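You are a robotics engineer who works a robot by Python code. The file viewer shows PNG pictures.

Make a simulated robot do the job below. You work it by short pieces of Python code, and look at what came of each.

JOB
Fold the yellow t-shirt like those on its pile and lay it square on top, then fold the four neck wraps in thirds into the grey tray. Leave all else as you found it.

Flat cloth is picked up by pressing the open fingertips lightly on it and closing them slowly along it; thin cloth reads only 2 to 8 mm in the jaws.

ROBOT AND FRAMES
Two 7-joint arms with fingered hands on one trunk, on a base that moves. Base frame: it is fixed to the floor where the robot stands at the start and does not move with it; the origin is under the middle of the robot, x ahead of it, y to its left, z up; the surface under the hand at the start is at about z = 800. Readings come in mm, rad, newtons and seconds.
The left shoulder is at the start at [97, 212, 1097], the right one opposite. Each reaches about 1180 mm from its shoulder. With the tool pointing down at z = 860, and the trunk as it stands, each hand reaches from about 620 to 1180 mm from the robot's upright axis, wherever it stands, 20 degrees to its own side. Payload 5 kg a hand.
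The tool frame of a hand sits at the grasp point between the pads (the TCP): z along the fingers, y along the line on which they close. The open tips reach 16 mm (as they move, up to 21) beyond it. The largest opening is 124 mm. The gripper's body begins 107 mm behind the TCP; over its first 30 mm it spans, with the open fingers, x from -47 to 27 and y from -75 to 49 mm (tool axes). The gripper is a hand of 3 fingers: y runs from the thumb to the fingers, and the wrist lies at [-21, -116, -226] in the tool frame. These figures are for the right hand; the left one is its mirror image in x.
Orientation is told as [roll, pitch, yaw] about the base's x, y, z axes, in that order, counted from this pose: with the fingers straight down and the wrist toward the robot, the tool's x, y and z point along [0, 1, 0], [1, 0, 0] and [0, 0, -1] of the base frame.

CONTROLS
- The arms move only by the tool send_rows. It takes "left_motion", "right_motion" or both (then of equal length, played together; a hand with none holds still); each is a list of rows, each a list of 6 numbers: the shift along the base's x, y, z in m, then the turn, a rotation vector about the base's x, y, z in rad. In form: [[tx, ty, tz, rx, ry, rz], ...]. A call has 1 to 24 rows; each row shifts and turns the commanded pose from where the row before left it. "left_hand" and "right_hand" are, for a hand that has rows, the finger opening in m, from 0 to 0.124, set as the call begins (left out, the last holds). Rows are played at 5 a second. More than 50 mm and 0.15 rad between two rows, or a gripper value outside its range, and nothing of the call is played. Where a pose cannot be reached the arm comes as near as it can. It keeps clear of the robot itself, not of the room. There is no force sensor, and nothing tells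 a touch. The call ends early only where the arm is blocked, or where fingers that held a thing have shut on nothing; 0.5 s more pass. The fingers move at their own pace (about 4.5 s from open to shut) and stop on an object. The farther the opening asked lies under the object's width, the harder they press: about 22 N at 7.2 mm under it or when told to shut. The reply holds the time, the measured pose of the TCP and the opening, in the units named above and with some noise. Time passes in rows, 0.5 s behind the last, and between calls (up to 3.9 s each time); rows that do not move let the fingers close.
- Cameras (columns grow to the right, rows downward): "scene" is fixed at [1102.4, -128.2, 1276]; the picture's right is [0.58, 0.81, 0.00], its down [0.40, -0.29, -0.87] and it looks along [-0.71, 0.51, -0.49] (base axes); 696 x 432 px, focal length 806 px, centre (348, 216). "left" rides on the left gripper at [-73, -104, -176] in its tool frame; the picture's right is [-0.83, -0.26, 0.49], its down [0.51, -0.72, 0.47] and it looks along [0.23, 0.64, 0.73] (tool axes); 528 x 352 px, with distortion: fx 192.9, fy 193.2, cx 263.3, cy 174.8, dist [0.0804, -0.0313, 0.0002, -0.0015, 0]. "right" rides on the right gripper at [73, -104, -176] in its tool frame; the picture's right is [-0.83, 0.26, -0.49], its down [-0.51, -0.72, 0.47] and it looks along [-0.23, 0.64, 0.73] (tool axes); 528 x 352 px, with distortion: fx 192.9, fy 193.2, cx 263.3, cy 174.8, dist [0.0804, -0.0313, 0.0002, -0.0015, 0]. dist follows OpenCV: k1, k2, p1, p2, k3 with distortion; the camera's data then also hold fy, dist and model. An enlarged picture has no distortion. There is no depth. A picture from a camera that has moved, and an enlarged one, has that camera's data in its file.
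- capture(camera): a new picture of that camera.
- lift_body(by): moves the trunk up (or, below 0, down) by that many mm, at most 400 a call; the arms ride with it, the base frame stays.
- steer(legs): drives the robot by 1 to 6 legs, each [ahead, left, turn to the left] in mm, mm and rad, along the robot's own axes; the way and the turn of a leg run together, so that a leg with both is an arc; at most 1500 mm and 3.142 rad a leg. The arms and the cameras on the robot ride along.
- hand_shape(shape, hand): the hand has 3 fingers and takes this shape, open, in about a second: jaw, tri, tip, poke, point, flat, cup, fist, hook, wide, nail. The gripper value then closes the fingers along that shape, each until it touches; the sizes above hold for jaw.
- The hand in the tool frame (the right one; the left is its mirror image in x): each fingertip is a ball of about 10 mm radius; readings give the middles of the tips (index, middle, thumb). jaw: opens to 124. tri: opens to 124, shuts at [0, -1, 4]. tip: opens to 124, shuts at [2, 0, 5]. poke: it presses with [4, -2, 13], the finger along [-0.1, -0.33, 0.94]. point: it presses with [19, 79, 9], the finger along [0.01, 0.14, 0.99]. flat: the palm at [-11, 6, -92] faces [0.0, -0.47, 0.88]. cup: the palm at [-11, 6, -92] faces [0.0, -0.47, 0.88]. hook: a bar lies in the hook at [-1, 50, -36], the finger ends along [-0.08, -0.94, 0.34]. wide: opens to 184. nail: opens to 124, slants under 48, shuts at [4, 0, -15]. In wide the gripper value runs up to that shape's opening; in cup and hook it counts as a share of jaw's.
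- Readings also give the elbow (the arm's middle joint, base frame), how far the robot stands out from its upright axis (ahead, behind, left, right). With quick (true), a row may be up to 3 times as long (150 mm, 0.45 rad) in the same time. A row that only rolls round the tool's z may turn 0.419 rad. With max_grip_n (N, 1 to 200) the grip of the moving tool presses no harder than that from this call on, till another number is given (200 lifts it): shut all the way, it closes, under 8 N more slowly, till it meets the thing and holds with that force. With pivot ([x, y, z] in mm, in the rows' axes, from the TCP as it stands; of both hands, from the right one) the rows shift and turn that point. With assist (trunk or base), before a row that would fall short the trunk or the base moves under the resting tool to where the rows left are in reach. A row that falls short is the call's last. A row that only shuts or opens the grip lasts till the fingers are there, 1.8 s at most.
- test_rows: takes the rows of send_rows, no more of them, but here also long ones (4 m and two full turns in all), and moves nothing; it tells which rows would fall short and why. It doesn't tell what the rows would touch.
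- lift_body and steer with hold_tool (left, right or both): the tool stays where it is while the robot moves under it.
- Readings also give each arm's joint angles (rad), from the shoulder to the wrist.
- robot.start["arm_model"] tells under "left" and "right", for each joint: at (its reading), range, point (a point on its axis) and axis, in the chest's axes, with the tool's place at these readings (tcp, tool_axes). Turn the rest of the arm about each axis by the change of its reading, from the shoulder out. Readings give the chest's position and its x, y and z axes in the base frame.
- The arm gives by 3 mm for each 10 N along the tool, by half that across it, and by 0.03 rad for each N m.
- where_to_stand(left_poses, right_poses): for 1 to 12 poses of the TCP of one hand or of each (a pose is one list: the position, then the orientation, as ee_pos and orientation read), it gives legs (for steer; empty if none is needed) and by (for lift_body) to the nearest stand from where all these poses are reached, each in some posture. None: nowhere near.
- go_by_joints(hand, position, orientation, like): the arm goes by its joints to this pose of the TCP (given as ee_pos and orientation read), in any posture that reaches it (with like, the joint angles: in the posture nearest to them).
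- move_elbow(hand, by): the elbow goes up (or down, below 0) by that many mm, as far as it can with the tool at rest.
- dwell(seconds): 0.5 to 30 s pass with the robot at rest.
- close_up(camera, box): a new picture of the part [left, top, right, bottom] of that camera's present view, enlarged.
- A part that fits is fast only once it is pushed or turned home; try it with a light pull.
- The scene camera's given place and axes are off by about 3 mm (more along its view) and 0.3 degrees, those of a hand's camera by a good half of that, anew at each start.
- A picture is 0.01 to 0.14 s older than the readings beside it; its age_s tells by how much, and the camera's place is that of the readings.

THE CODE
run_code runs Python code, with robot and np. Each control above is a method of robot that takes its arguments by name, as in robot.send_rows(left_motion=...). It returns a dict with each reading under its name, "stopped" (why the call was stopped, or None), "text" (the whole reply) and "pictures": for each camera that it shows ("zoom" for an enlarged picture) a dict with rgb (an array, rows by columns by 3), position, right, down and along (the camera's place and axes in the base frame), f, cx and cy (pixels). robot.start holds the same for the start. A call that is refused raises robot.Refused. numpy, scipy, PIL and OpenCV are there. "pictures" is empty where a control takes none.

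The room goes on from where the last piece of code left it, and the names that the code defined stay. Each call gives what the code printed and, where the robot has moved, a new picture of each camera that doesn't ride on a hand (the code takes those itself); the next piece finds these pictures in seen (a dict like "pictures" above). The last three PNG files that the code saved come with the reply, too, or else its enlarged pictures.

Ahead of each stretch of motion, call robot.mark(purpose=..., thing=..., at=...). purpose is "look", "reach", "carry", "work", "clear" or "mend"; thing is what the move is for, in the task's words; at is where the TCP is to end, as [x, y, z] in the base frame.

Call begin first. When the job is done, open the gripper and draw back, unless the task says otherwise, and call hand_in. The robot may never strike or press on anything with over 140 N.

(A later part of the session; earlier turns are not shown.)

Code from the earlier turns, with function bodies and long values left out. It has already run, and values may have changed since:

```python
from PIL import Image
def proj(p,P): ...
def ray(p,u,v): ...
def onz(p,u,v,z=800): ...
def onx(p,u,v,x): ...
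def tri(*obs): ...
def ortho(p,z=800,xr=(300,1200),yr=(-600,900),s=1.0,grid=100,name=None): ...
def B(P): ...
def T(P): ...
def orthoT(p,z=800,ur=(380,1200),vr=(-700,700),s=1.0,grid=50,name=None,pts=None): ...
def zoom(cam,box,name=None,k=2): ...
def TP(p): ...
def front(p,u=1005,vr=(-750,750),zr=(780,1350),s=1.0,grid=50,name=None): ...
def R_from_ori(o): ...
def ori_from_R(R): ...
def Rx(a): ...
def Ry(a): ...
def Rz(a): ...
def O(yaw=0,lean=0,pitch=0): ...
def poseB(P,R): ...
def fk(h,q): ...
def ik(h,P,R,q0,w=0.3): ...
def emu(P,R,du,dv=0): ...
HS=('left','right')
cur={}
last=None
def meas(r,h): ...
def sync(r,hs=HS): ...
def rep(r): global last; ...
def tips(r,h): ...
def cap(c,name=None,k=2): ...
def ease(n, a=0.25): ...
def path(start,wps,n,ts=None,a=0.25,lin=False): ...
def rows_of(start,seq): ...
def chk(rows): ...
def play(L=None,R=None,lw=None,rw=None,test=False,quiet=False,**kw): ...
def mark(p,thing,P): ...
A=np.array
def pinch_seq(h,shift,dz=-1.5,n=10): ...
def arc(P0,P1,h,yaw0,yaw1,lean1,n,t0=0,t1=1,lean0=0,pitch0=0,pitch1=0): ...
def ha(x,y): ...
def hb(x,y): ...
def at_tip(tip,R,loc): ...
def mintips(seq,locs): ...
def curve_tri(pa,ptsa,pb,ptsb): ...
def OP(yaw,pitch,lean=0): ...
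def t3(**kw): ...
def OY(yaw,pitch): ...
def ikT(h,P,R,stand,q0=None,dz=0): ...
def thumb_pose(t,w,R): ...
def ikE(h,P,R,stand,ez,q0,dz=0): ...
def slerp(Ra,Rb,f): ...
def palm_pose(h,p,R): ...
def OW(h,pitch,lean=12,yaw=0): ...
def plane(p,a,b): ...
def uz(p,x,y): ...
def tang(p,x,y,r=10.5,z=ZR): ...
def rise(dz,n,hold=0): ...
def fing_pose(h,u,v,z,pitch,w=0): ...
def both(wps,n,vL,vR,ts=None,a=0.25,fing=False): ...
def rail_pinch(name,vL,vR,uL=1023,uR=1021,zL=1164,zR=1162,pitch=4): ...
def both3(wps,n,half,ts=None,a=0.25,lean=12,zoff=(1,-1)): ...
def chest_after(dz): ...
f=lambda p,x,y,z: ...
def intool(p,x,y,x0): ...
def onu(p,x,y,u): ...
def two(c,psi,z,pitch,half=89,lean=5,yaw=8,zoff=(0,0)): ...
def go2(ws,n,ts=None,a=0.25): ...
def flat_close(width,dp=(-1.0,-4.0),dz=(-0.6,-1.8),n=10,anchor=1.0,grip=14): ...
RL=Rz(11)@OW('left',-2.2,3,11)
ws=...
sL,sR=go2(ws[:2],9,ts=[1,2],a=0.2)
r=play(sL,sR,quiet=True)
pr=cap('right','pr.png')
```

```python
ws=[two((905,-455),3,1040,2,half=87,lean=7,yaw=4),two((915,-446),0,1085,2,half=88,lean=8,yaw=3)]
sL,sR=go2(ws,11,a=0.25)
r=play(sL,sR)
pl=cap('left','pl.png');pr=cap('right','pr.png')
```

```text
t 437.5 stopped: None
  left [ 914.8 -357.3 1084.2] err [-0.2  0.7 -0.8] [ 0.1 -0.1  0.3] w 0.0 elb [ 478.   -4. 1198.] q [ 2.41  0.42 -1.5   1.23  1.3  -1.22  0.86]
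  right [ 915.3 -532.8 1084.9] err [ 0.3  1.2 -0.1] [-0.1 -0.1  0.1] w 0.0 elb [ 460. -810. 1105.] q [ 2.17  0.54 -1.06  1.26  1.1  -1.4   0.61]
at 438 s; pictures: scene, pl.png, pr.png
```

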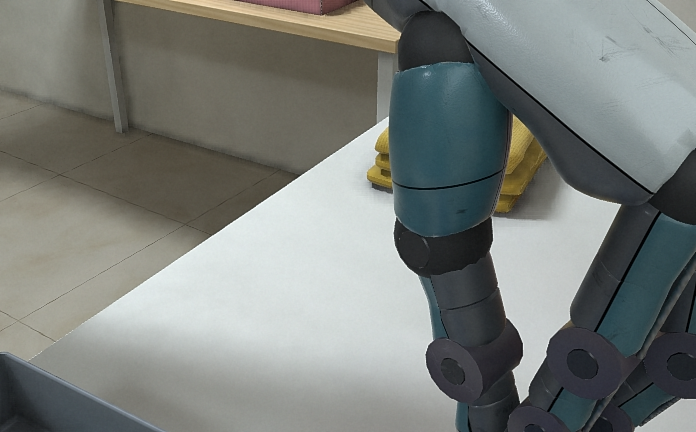

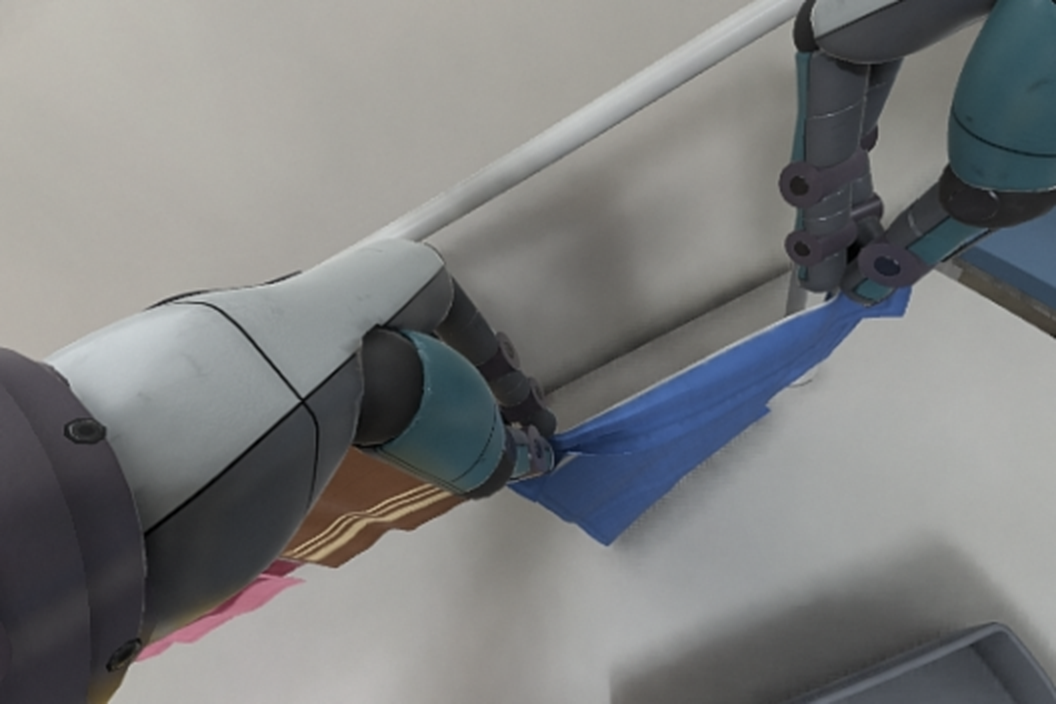

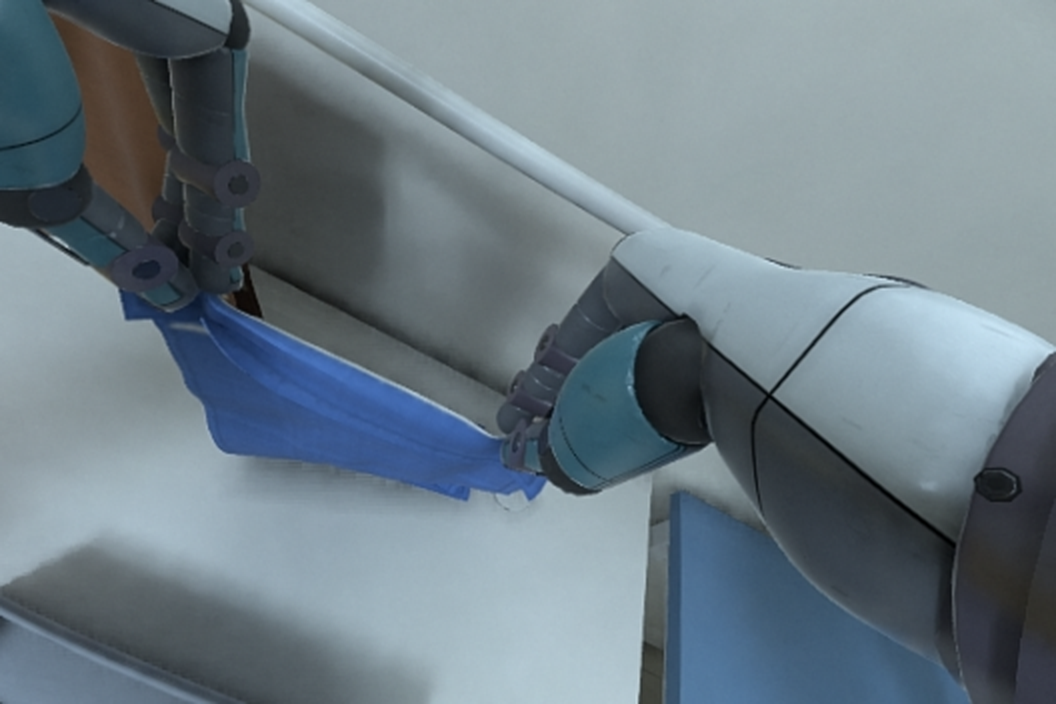

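```python
mark('mend','blue neck wrap: fold its first third on the table',A([995,-357,836]))
ws=[two((878,-446),0,1030,1,half=88,lean=8,yaw=3,zoff=(7,-7)),two((836,-446),0,972,0,half=88,lean=8,yaw=3,zoff=(9,-9))]
sL,sR=go2(ws,9,a=0.3)
r=play(sL,sR,quiet=True)
pl=cap('left','pl.png');pr=cap('right','pr.png')
Image.fromarray(np.hstack([orthoT(pl,803,(760,1130),(-640,-260),2.0),orthoT(pr,803,(760,1130),(-640,-260),2.0)])).save('o.png')
```

```text
at 442 s; pictures: scene, pl.png, pr.png, o.png
```

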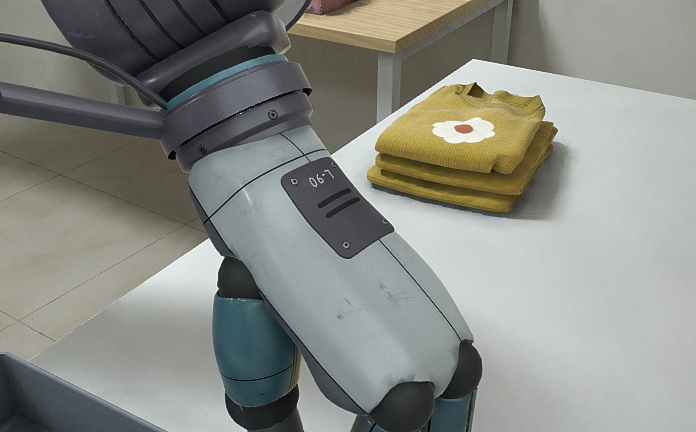

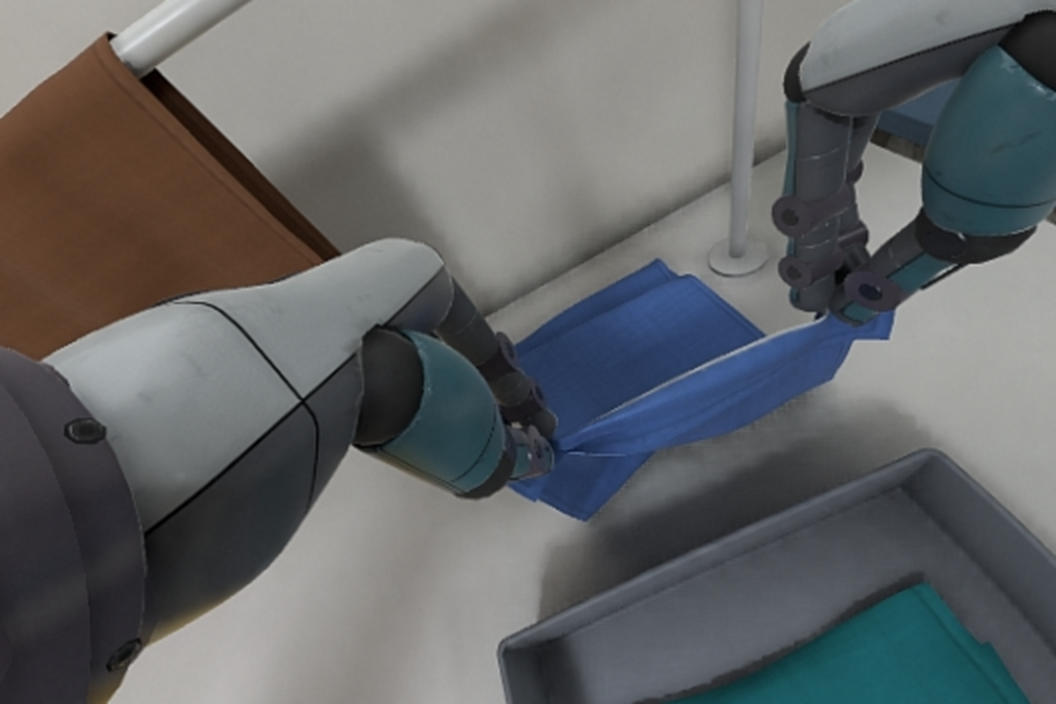

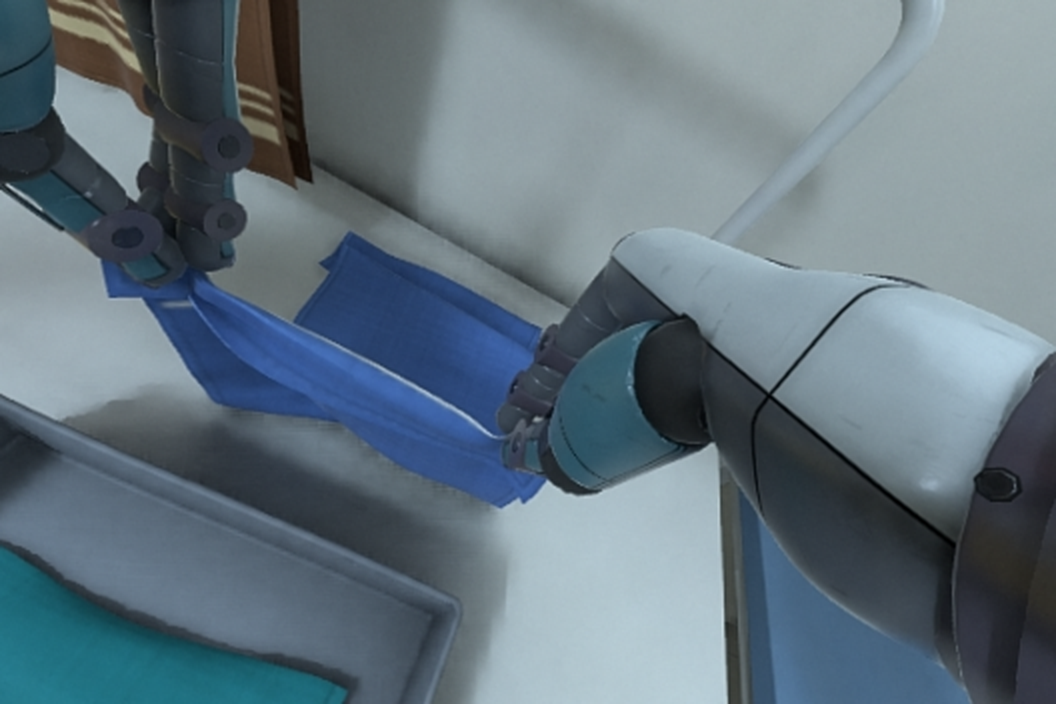

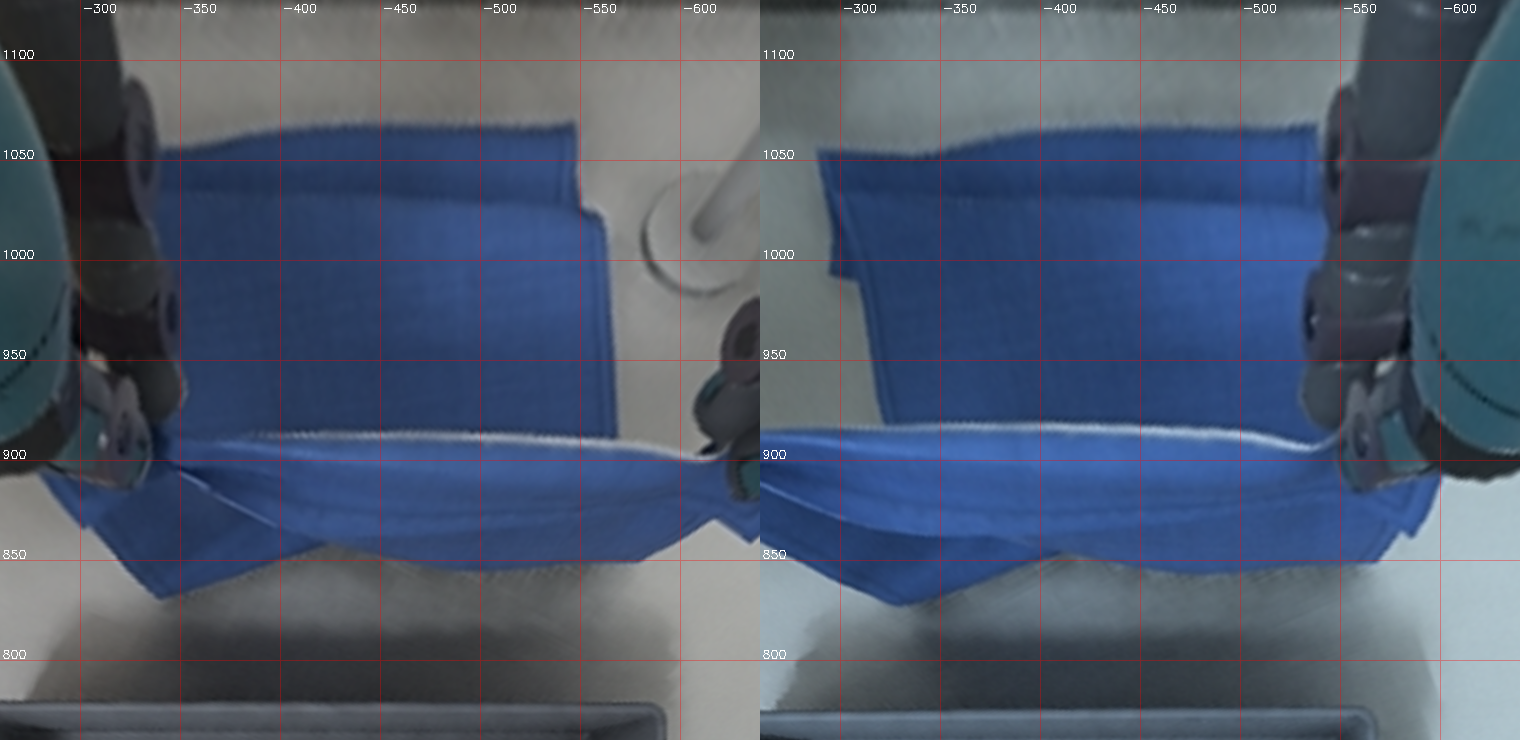

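```python
ws=[two((858,-446),-1,955,-2,half=88,lean=8,yaw=3,zoff=(8,-8)),two((925,-445),-3,893,-7,half=88,lean=8,yaw=3,zoff=(5,-5)),two((994,-443),-5.5,836,-12,half=88,lean=8,yaw=3,zoff=(1,-1))]
sL,sR=go2(ws,15,a=0.25)
r=play(sL,sR)
pl=cap('left','pl.png');pr=cap('right','pr.png')
```

```text
t 449.3 stopped: None
  left [1001.8 -353.5  836.4] err [-0.6  1.9 -0.6] [-0.1 -0.2  0.4] w 0.0 elb [ 516. -161. 1077.] q [ 2.14  0.09 -1.44  0.46  1.45 -1.11  0.29]
  right [ 984.9 -528.9  834.9] err [-0.6  1.7 -0.1] [-0.3 -0.2  0.2] w 0.0 elb [ 493. -712. 1027.] q [ 2.    0.32 -1.12  0.78  1.09 -1.25  0.49]
at 449 s; pictures: scene, pl.png, pr.png
```

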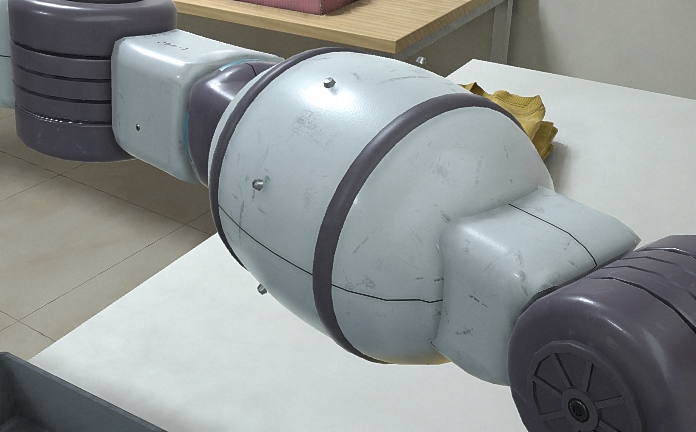

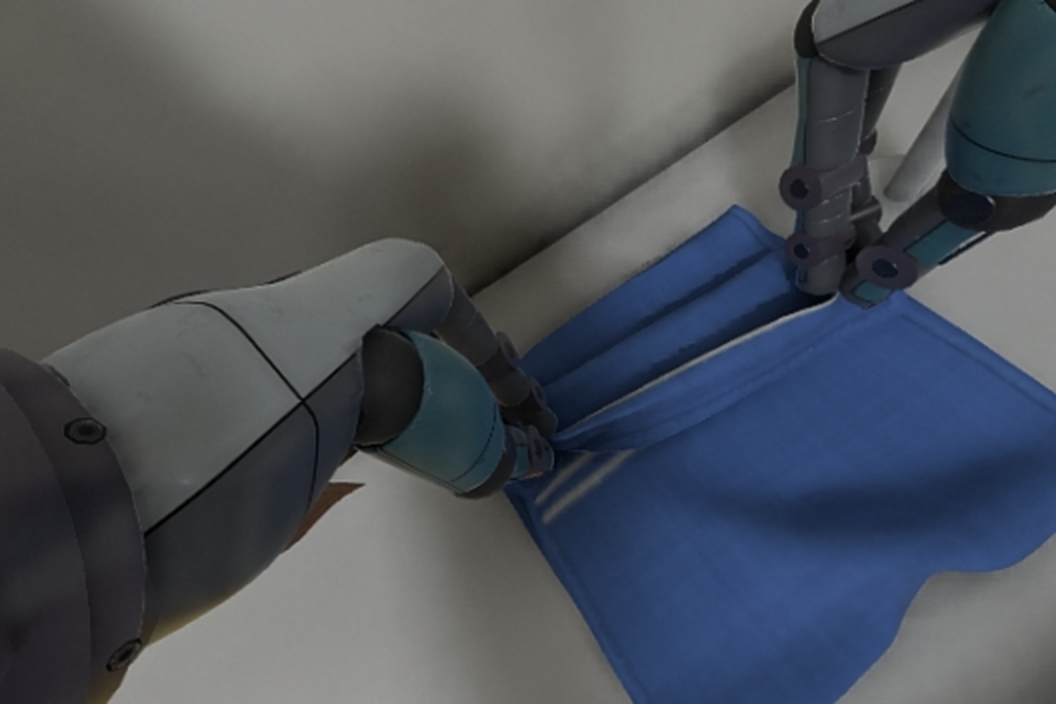

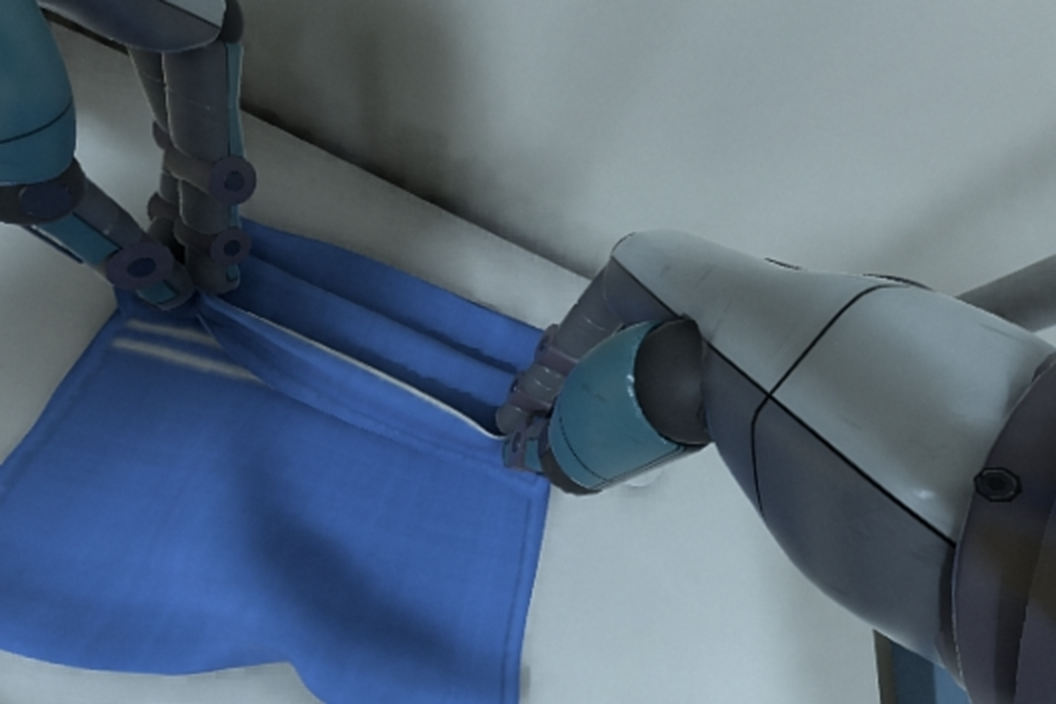

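```python
ws=[two((1008,-443),-5.5,840,-3,half=88,lean=8,yaw=3,zoff=(1,-1)),two((1000,-444),-4,880,-3,half=88,lean=7,yaw=5),two((930,-447),-2,905,-3,half=88,lean=5,yaw=8),two((872,-450),0,882,-3,half=88,lean=4,yaw=10)]
sL,sR=go2(ws,18,ts=[6,9.5,14,18],a=0.05)
t=play(sL,sR,test=True)
if 'every row' in t['text']:
    mark('mend','blue neck wrap: reach its fold',ws[-1][0][0])
    r=play(sL,sR,lw=44,rw=44)
    pl=cap('left','pl.png');pr=cap('right','pr.png')
    pts=[p_ for h in HS for p_ in tips(r,h)]
    Image.fromarray(np.hstack([orthoT(pl,808,(760,1130),(-640,-260),2.0,pts=pts),orthoT(pr,808,(760,1130),(-640,-260),2.0,pts=pts)])).save('o.png')
```

```text
{'left': (np.float64(21.1), np.float64(0.027)), 'right': (np.float64(19.9), np.float64(0.027))}
every row is in reach
left fingertips at the last pose, as now bent (base frame): [[948.0, 1.0, 877.0], [941.0, 24.0, 875.0], [931.0, 6.0, 878.0]]
right fingertips at the last pose, as now bent (base frame): [[1012.0, -142.0, 876.0], [1025.0, -163.0, 876.0], [1005.0, -159.0, 878.0]]
t 453.5 stopped: None
  left [ 871.3 -360.4  882.3] err [-0.7  1.6  0.3] [ 0.1 -0.2  0.2] w 40.0 elb [ 477.   26. 1114.] q [ 2.24  0.49 -1.61  1.41  1.21 -1.08  0.88]
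  right [ 871.1 -537.3  882.2] err [-0.9  0.7  0.2] [-0.1 -0.3  0. ] w 42.3 elb [ 426. -852. 1011.] q [ 1.94  0.64 -1.14  1.45  1.06 -1.26  0.59]
at 453 s; pictures: scene, pl.png, pr.png, o.png
```

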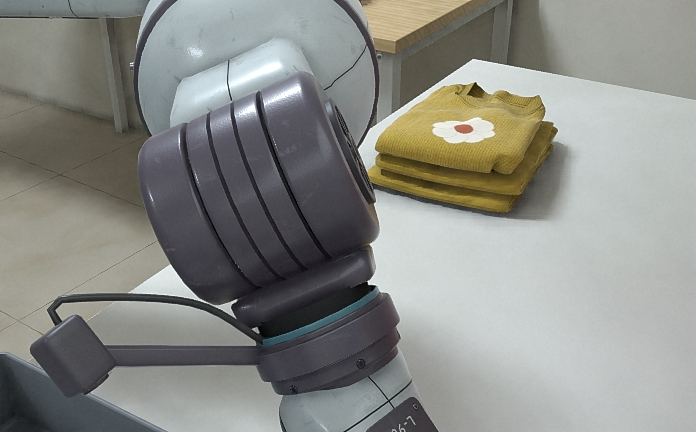

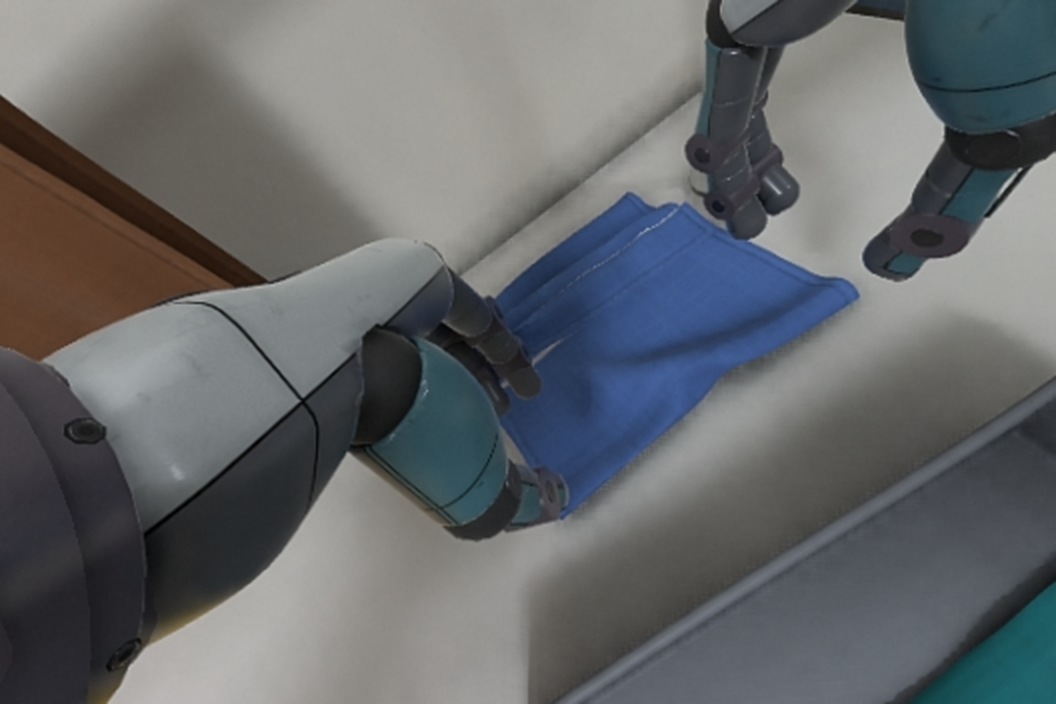

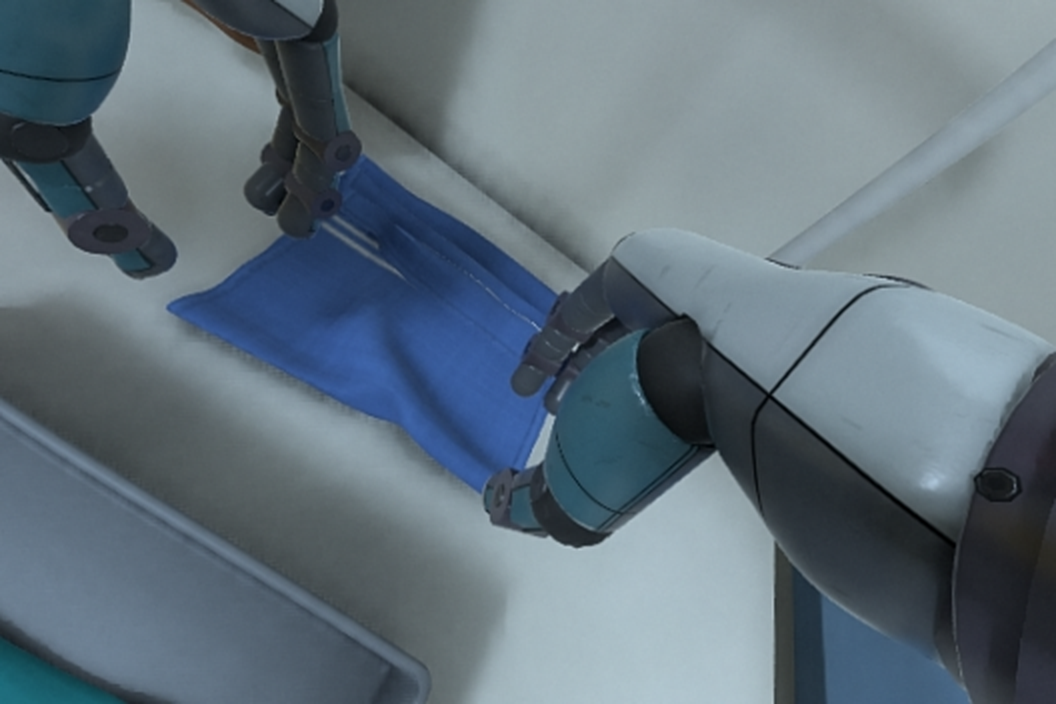

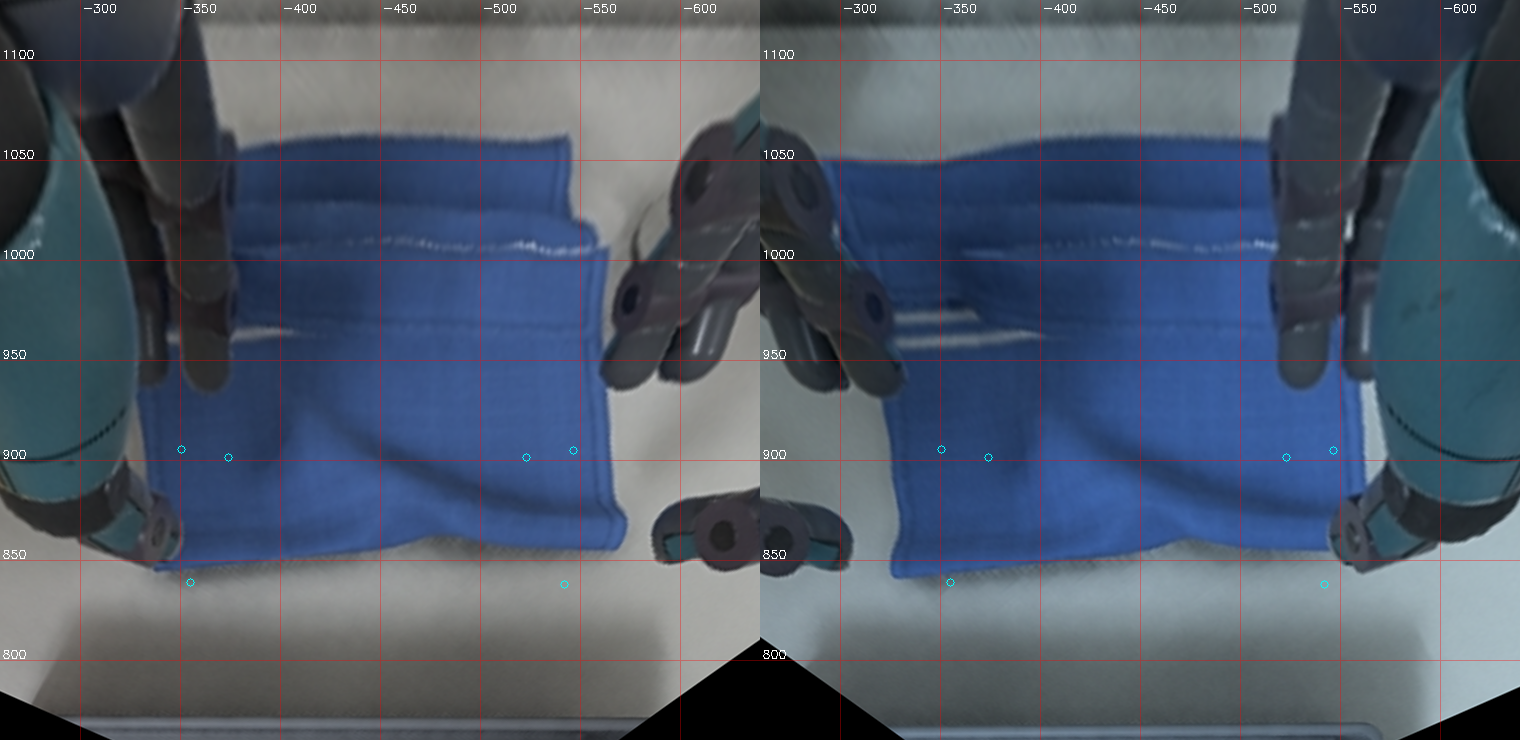

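```python
w=two((855,-450),3,811.3,0,half=86,lean=5,yaw=7,zoff=(1.4,-1.4))
wa=two((857,-450),3,835,0,half=86,lean=5,yaw=7)
mark('mend','blue neck wrap: pinch its fold',w[0][0])
sL,sR=go2([wa,w],8,ts=[4.5,8],a=0.25)
r=play(sL,sR,lw=38,rw=38)
for h in HS: print(h,r[h+'_fingertips'],np.round(tips(r,h),1))
z1=zoom('left',[230,60,490,290],'z1.png');z2=zoom('right',[38,60,298,290],'z2.png')
```

```text
t 455.5 stopped: None
  left [ 850.5 -362.7  815.3] err [-0.   1.4  2.6] [ 0.1 -0.3 -0.1] w 36.7 elb [ 471.   38. 1081.] q [ 2.16  0.52 -1.66  1.52  1.   -1.05  1.14]
  right [ 859.8 -534.4  811.5] err [0.3 1.4 1.6] [-0.2 -0.1  0. ] w 37.2 elb [ 406. -865.  970.] q [ 1.83  0.68 -1.14  1.51  0.97 -1.15  0.64]
left [[-8.2, 28.9, 5.1], [15.9, 28.3, 5.7], [0.1, -29.9, 3.8]] [[ 878.8 -373.4  811.4]
 [ 879.9 -349.4  808.7]
 [ 820.7 -360.8  811. ]]
right [[8.0, 29.0, 5.3], [-15.4, 28.1, 4.5], [-0.8, -30.0, 3.9]] [[ 887.  -521.1  807.2]
 [ 890.2 -544.3  806.1]
 [ 830.4 -540.1  807.2]]
at 455 s; pictures: scene, z1.png, z2.png
```

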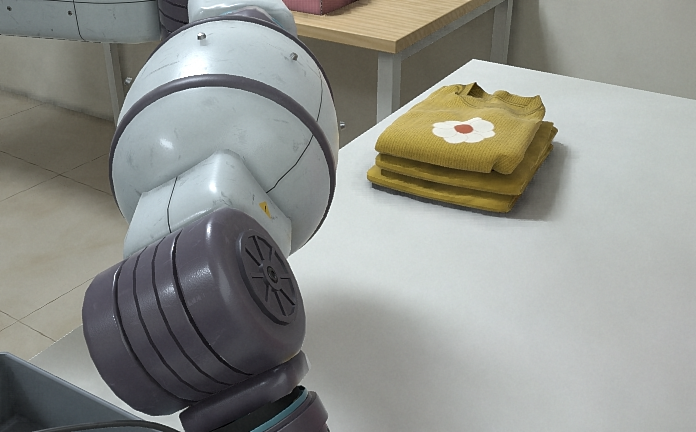

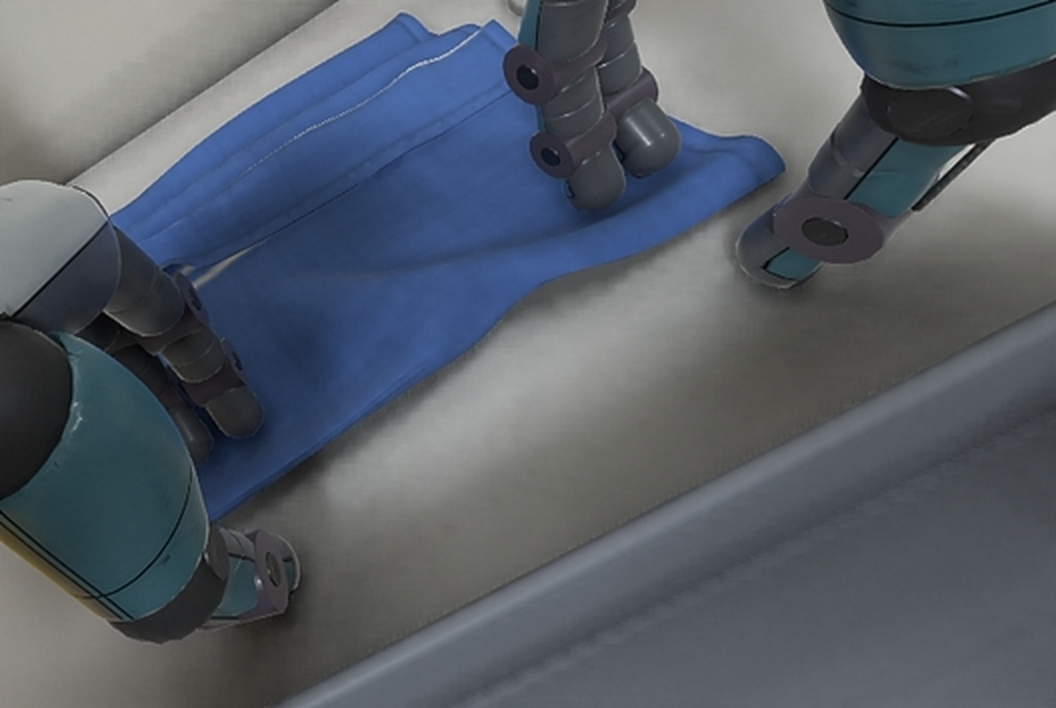

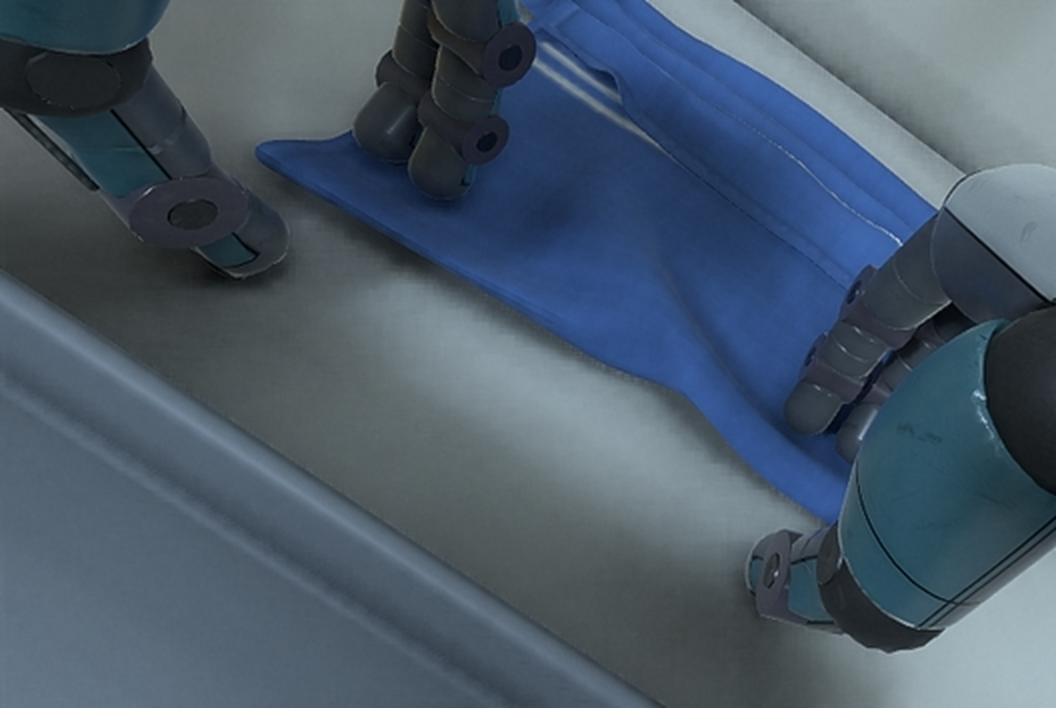

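```python
sL,sR=flat_close(38,dp=(0.3,1.0),dz=(0.5,0.5),anchor=-0.9,n=10)
r=play(sL,sR,lw=0,rw=0,max_grip_n=11)
for h in HS: print(h,r[h+'_fingertips'],np.round(tips(r,h),1))
z1=zoom('left',[230,60,490,290],'z1.png');z2=zoom('right',[38,60,298,290],'z2.png')
```

```text
t 458.0 stopped: None
  left [ 866.1 -364.   815.3] err [-1.4  1.3  2.1] [0.1 0.2 0.1] w 0.0 elb [ 474.   30. 1079.] q [ 2.15  0.5  -1.65  1.47  1.   -1.04  1.12]
  right [ 875.3 -531.6  811.8] err [-1.1  1.4  1.4] [-0.2  0.2  0.1] w 0.0 elb [ 412. -856.  972.] q [ 1.84  0.65 -1.15  1.46  0.97 -1.12  0.62]
left [[-8.7, 5.6, 5.7], [14.9, 4.0, 4.7], [-1.1, -13.5, 5.2]] [[ 871.2 -373.5  810.5]
 [ 871.3 -349.8  809.4]
 [ 852.7 -364.6  809.9]]
right [[9.5, 5.9, 6.3], [-16.2, 4.7, 3.9], [0.9, -9.8, 3.0]] [[ 879.5 -520.7  806.5]
 [ 882.8 -546.3  806.7]
 [ 865.5 -532.1  808.7]]
at 458 s; pictures: scene, z1.png, z2.png
```

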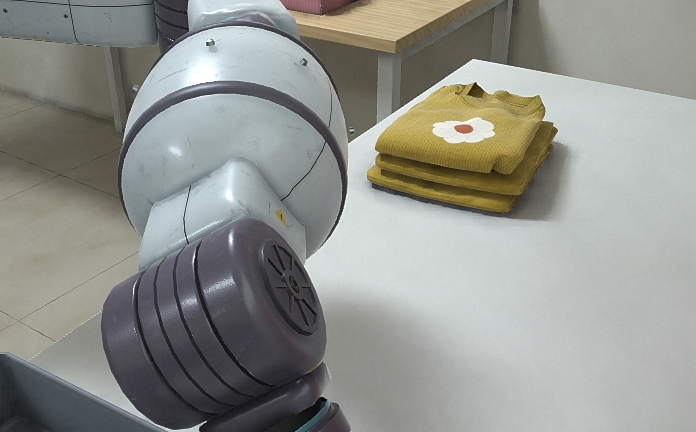

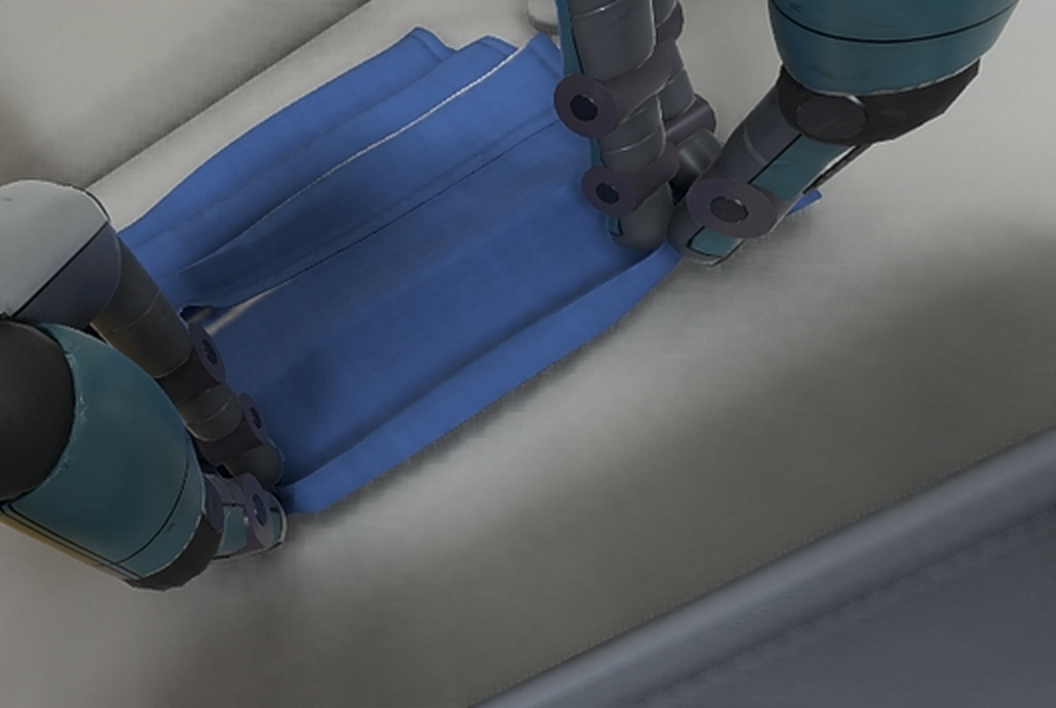

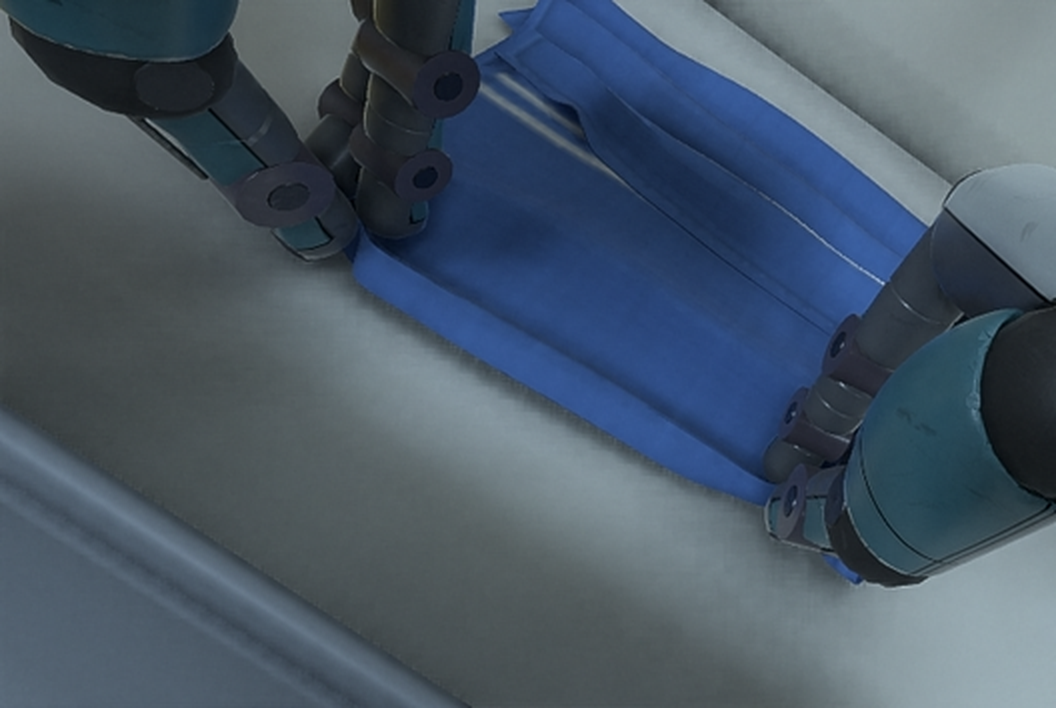

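```python
mark('mend','blue neck wrap: lift it by its fold',cur['left'][0]+A([0,0,45]))
dz=[3,7,12,18,26,35,45]
r=play([(cur['left'][0]+A([0.15*d,0,d]),cur['left'][1]) for d in dz],[(cur['right'][0]+A([0.15*d,0,d]),cur['right'][1]) for d in dz])
for h in HS: print(h,r[h+'_fingertips'])
z1=zoom('left',[230,60,490,290],'z1.png');z2=zoom('right',[38,60,298,290],'z2.png')
```

```text
t 459.8 stopped: None
  left [ 873.5 -363.8  858.4] err [-0.8  1.5  0.2] [0.1 0.3 0.2] w 0.0 elb [ 476.   28. 1101.] q [ 2.21  0.5  -1.63  1.46  1.06 -1.07  1.08]
  right [ 883.2 -532.1  855.1] err [ 0.1  0.8 -0.3] [-0.2  0.2  0.1] w 0.0 elb [ 422. -851.  990.] q [ 1.89  0.64 -1.13  1.45  1.   -1.18  0.6 ]
left [[-8.7, 5.6, 5.7], [14.9, 4.0, 4.7], [-1.1, -13.5, 5.2]]
right [[8.9, 5.2, 5.8], [-16.2, 4.7, 3.9], [-0.6, -8.8, 3.5]]
at 460 s; pictures: scene, z1.png, z2.png
```

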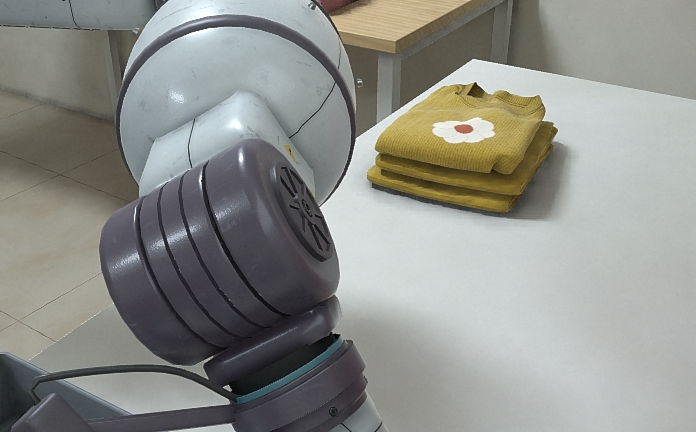

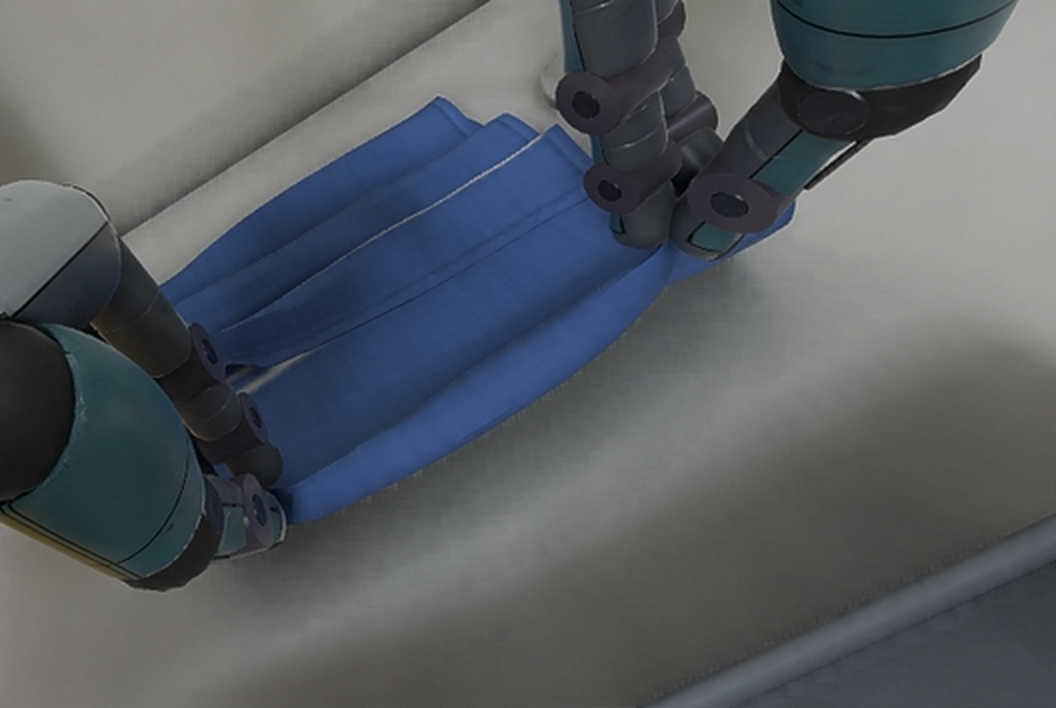

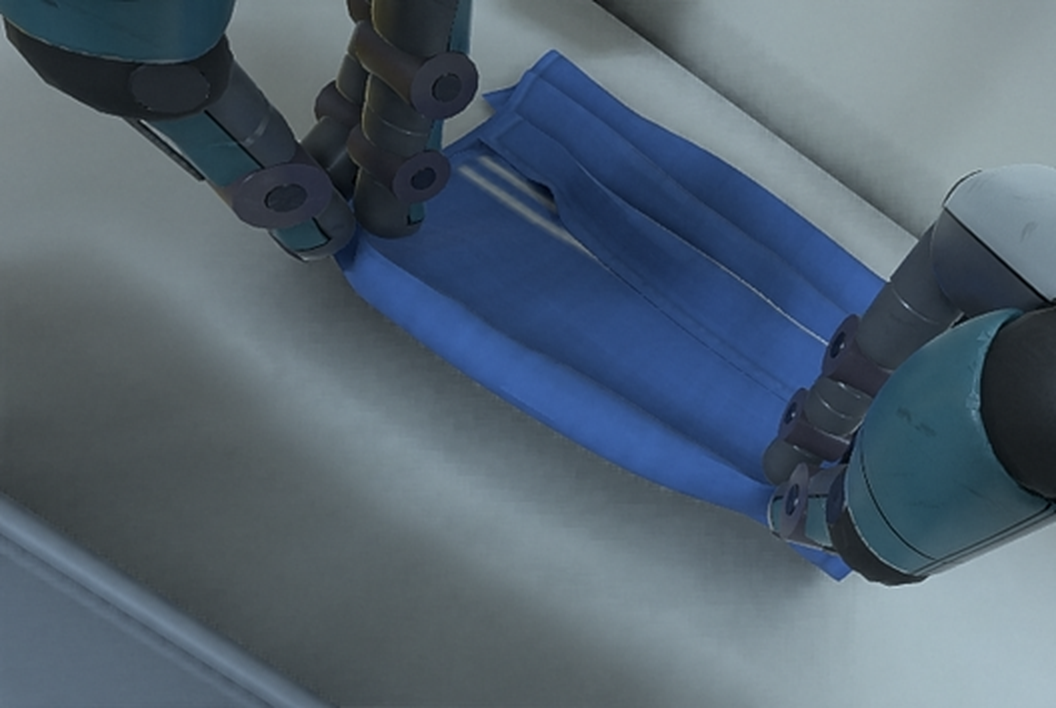

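```python
ws=[two((902,-446),2,990,2,half=84.5,lean=7,yaw=5,zoff=(1.4,-1.4)),two((900,-436),1,1150,5,half=84.5,lean=8,yaw=4,zoff=(1.4,-1.4)),two((860,-418),0,1285,9,half=84.5,lean=9,yaw=3,zoff=(1.4,-1.4)),two((775,-404),0,1335,10,half=84.5,lean=9,yaw=3,zoff=(1.4,-1.4))]
sL,sR=go2(ws,24,a=0.25)
t=play(sL,sR,test=True)
if 'every row' in t['text']:
    mark('carry','blue neck wrap to the grey tray',ws[-1][0][0])
    r=play(sL,sR)
    print(r['left_fingertips'],r['right_fingertips'])
    pl=cap('left','pl.png');pr=cap('right','pr.png');ps=cap('scene','ps.png')
```

```text
{'left': (np.float64(29.5), np.float64(0.014)), 'right': (np.float64(29.4), np.float64(0.015))}
every row is in reach
left fingertips at the last pose, as now bent (base frame): [[847.0, 3.0, 1333.0], [837.0, 25.0, 1330.0], [827.0, 4.0, 1329.0]]
right fingertips at the last pose, as now bent (base frame): [[905.0, -134.0, 1330.0], [915.0, -157.0, 1328.0], [896.0, -149.0, 1328.0]]
t 465.1 stopped: None
  left [ 774.3 -317.8 1335.9] err [-0.7  1.7 -0.5] [-0.1  0.1  0.1] w 0.0 elb [ 408.   57. 1305.] q [ 2.68  0.56 -1.35  1.46  1.39 -1.46  0.92]
  right [ 774.9 -487.1 1333.3] err [-0.1  1.4 -0.3] [-0.1  0.3 -0. ] w 0.0 elb [ 440. -812. 1225.] q [ 2.45  0.54 -0.96  1.47  1.17 -1.67  0.79]
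[[-8.7, 5.6, 5.7], [14.9, 4.0, 4.7], [-1.1, -13.5, 5.2]] [[8.9, 5.2, 5.8], [-16.2, 4.7, 3.9], [-0.6, -8.8, 3.5]]
at 467 s; pictures: scene, pl.png, pr.png, ps.png
```

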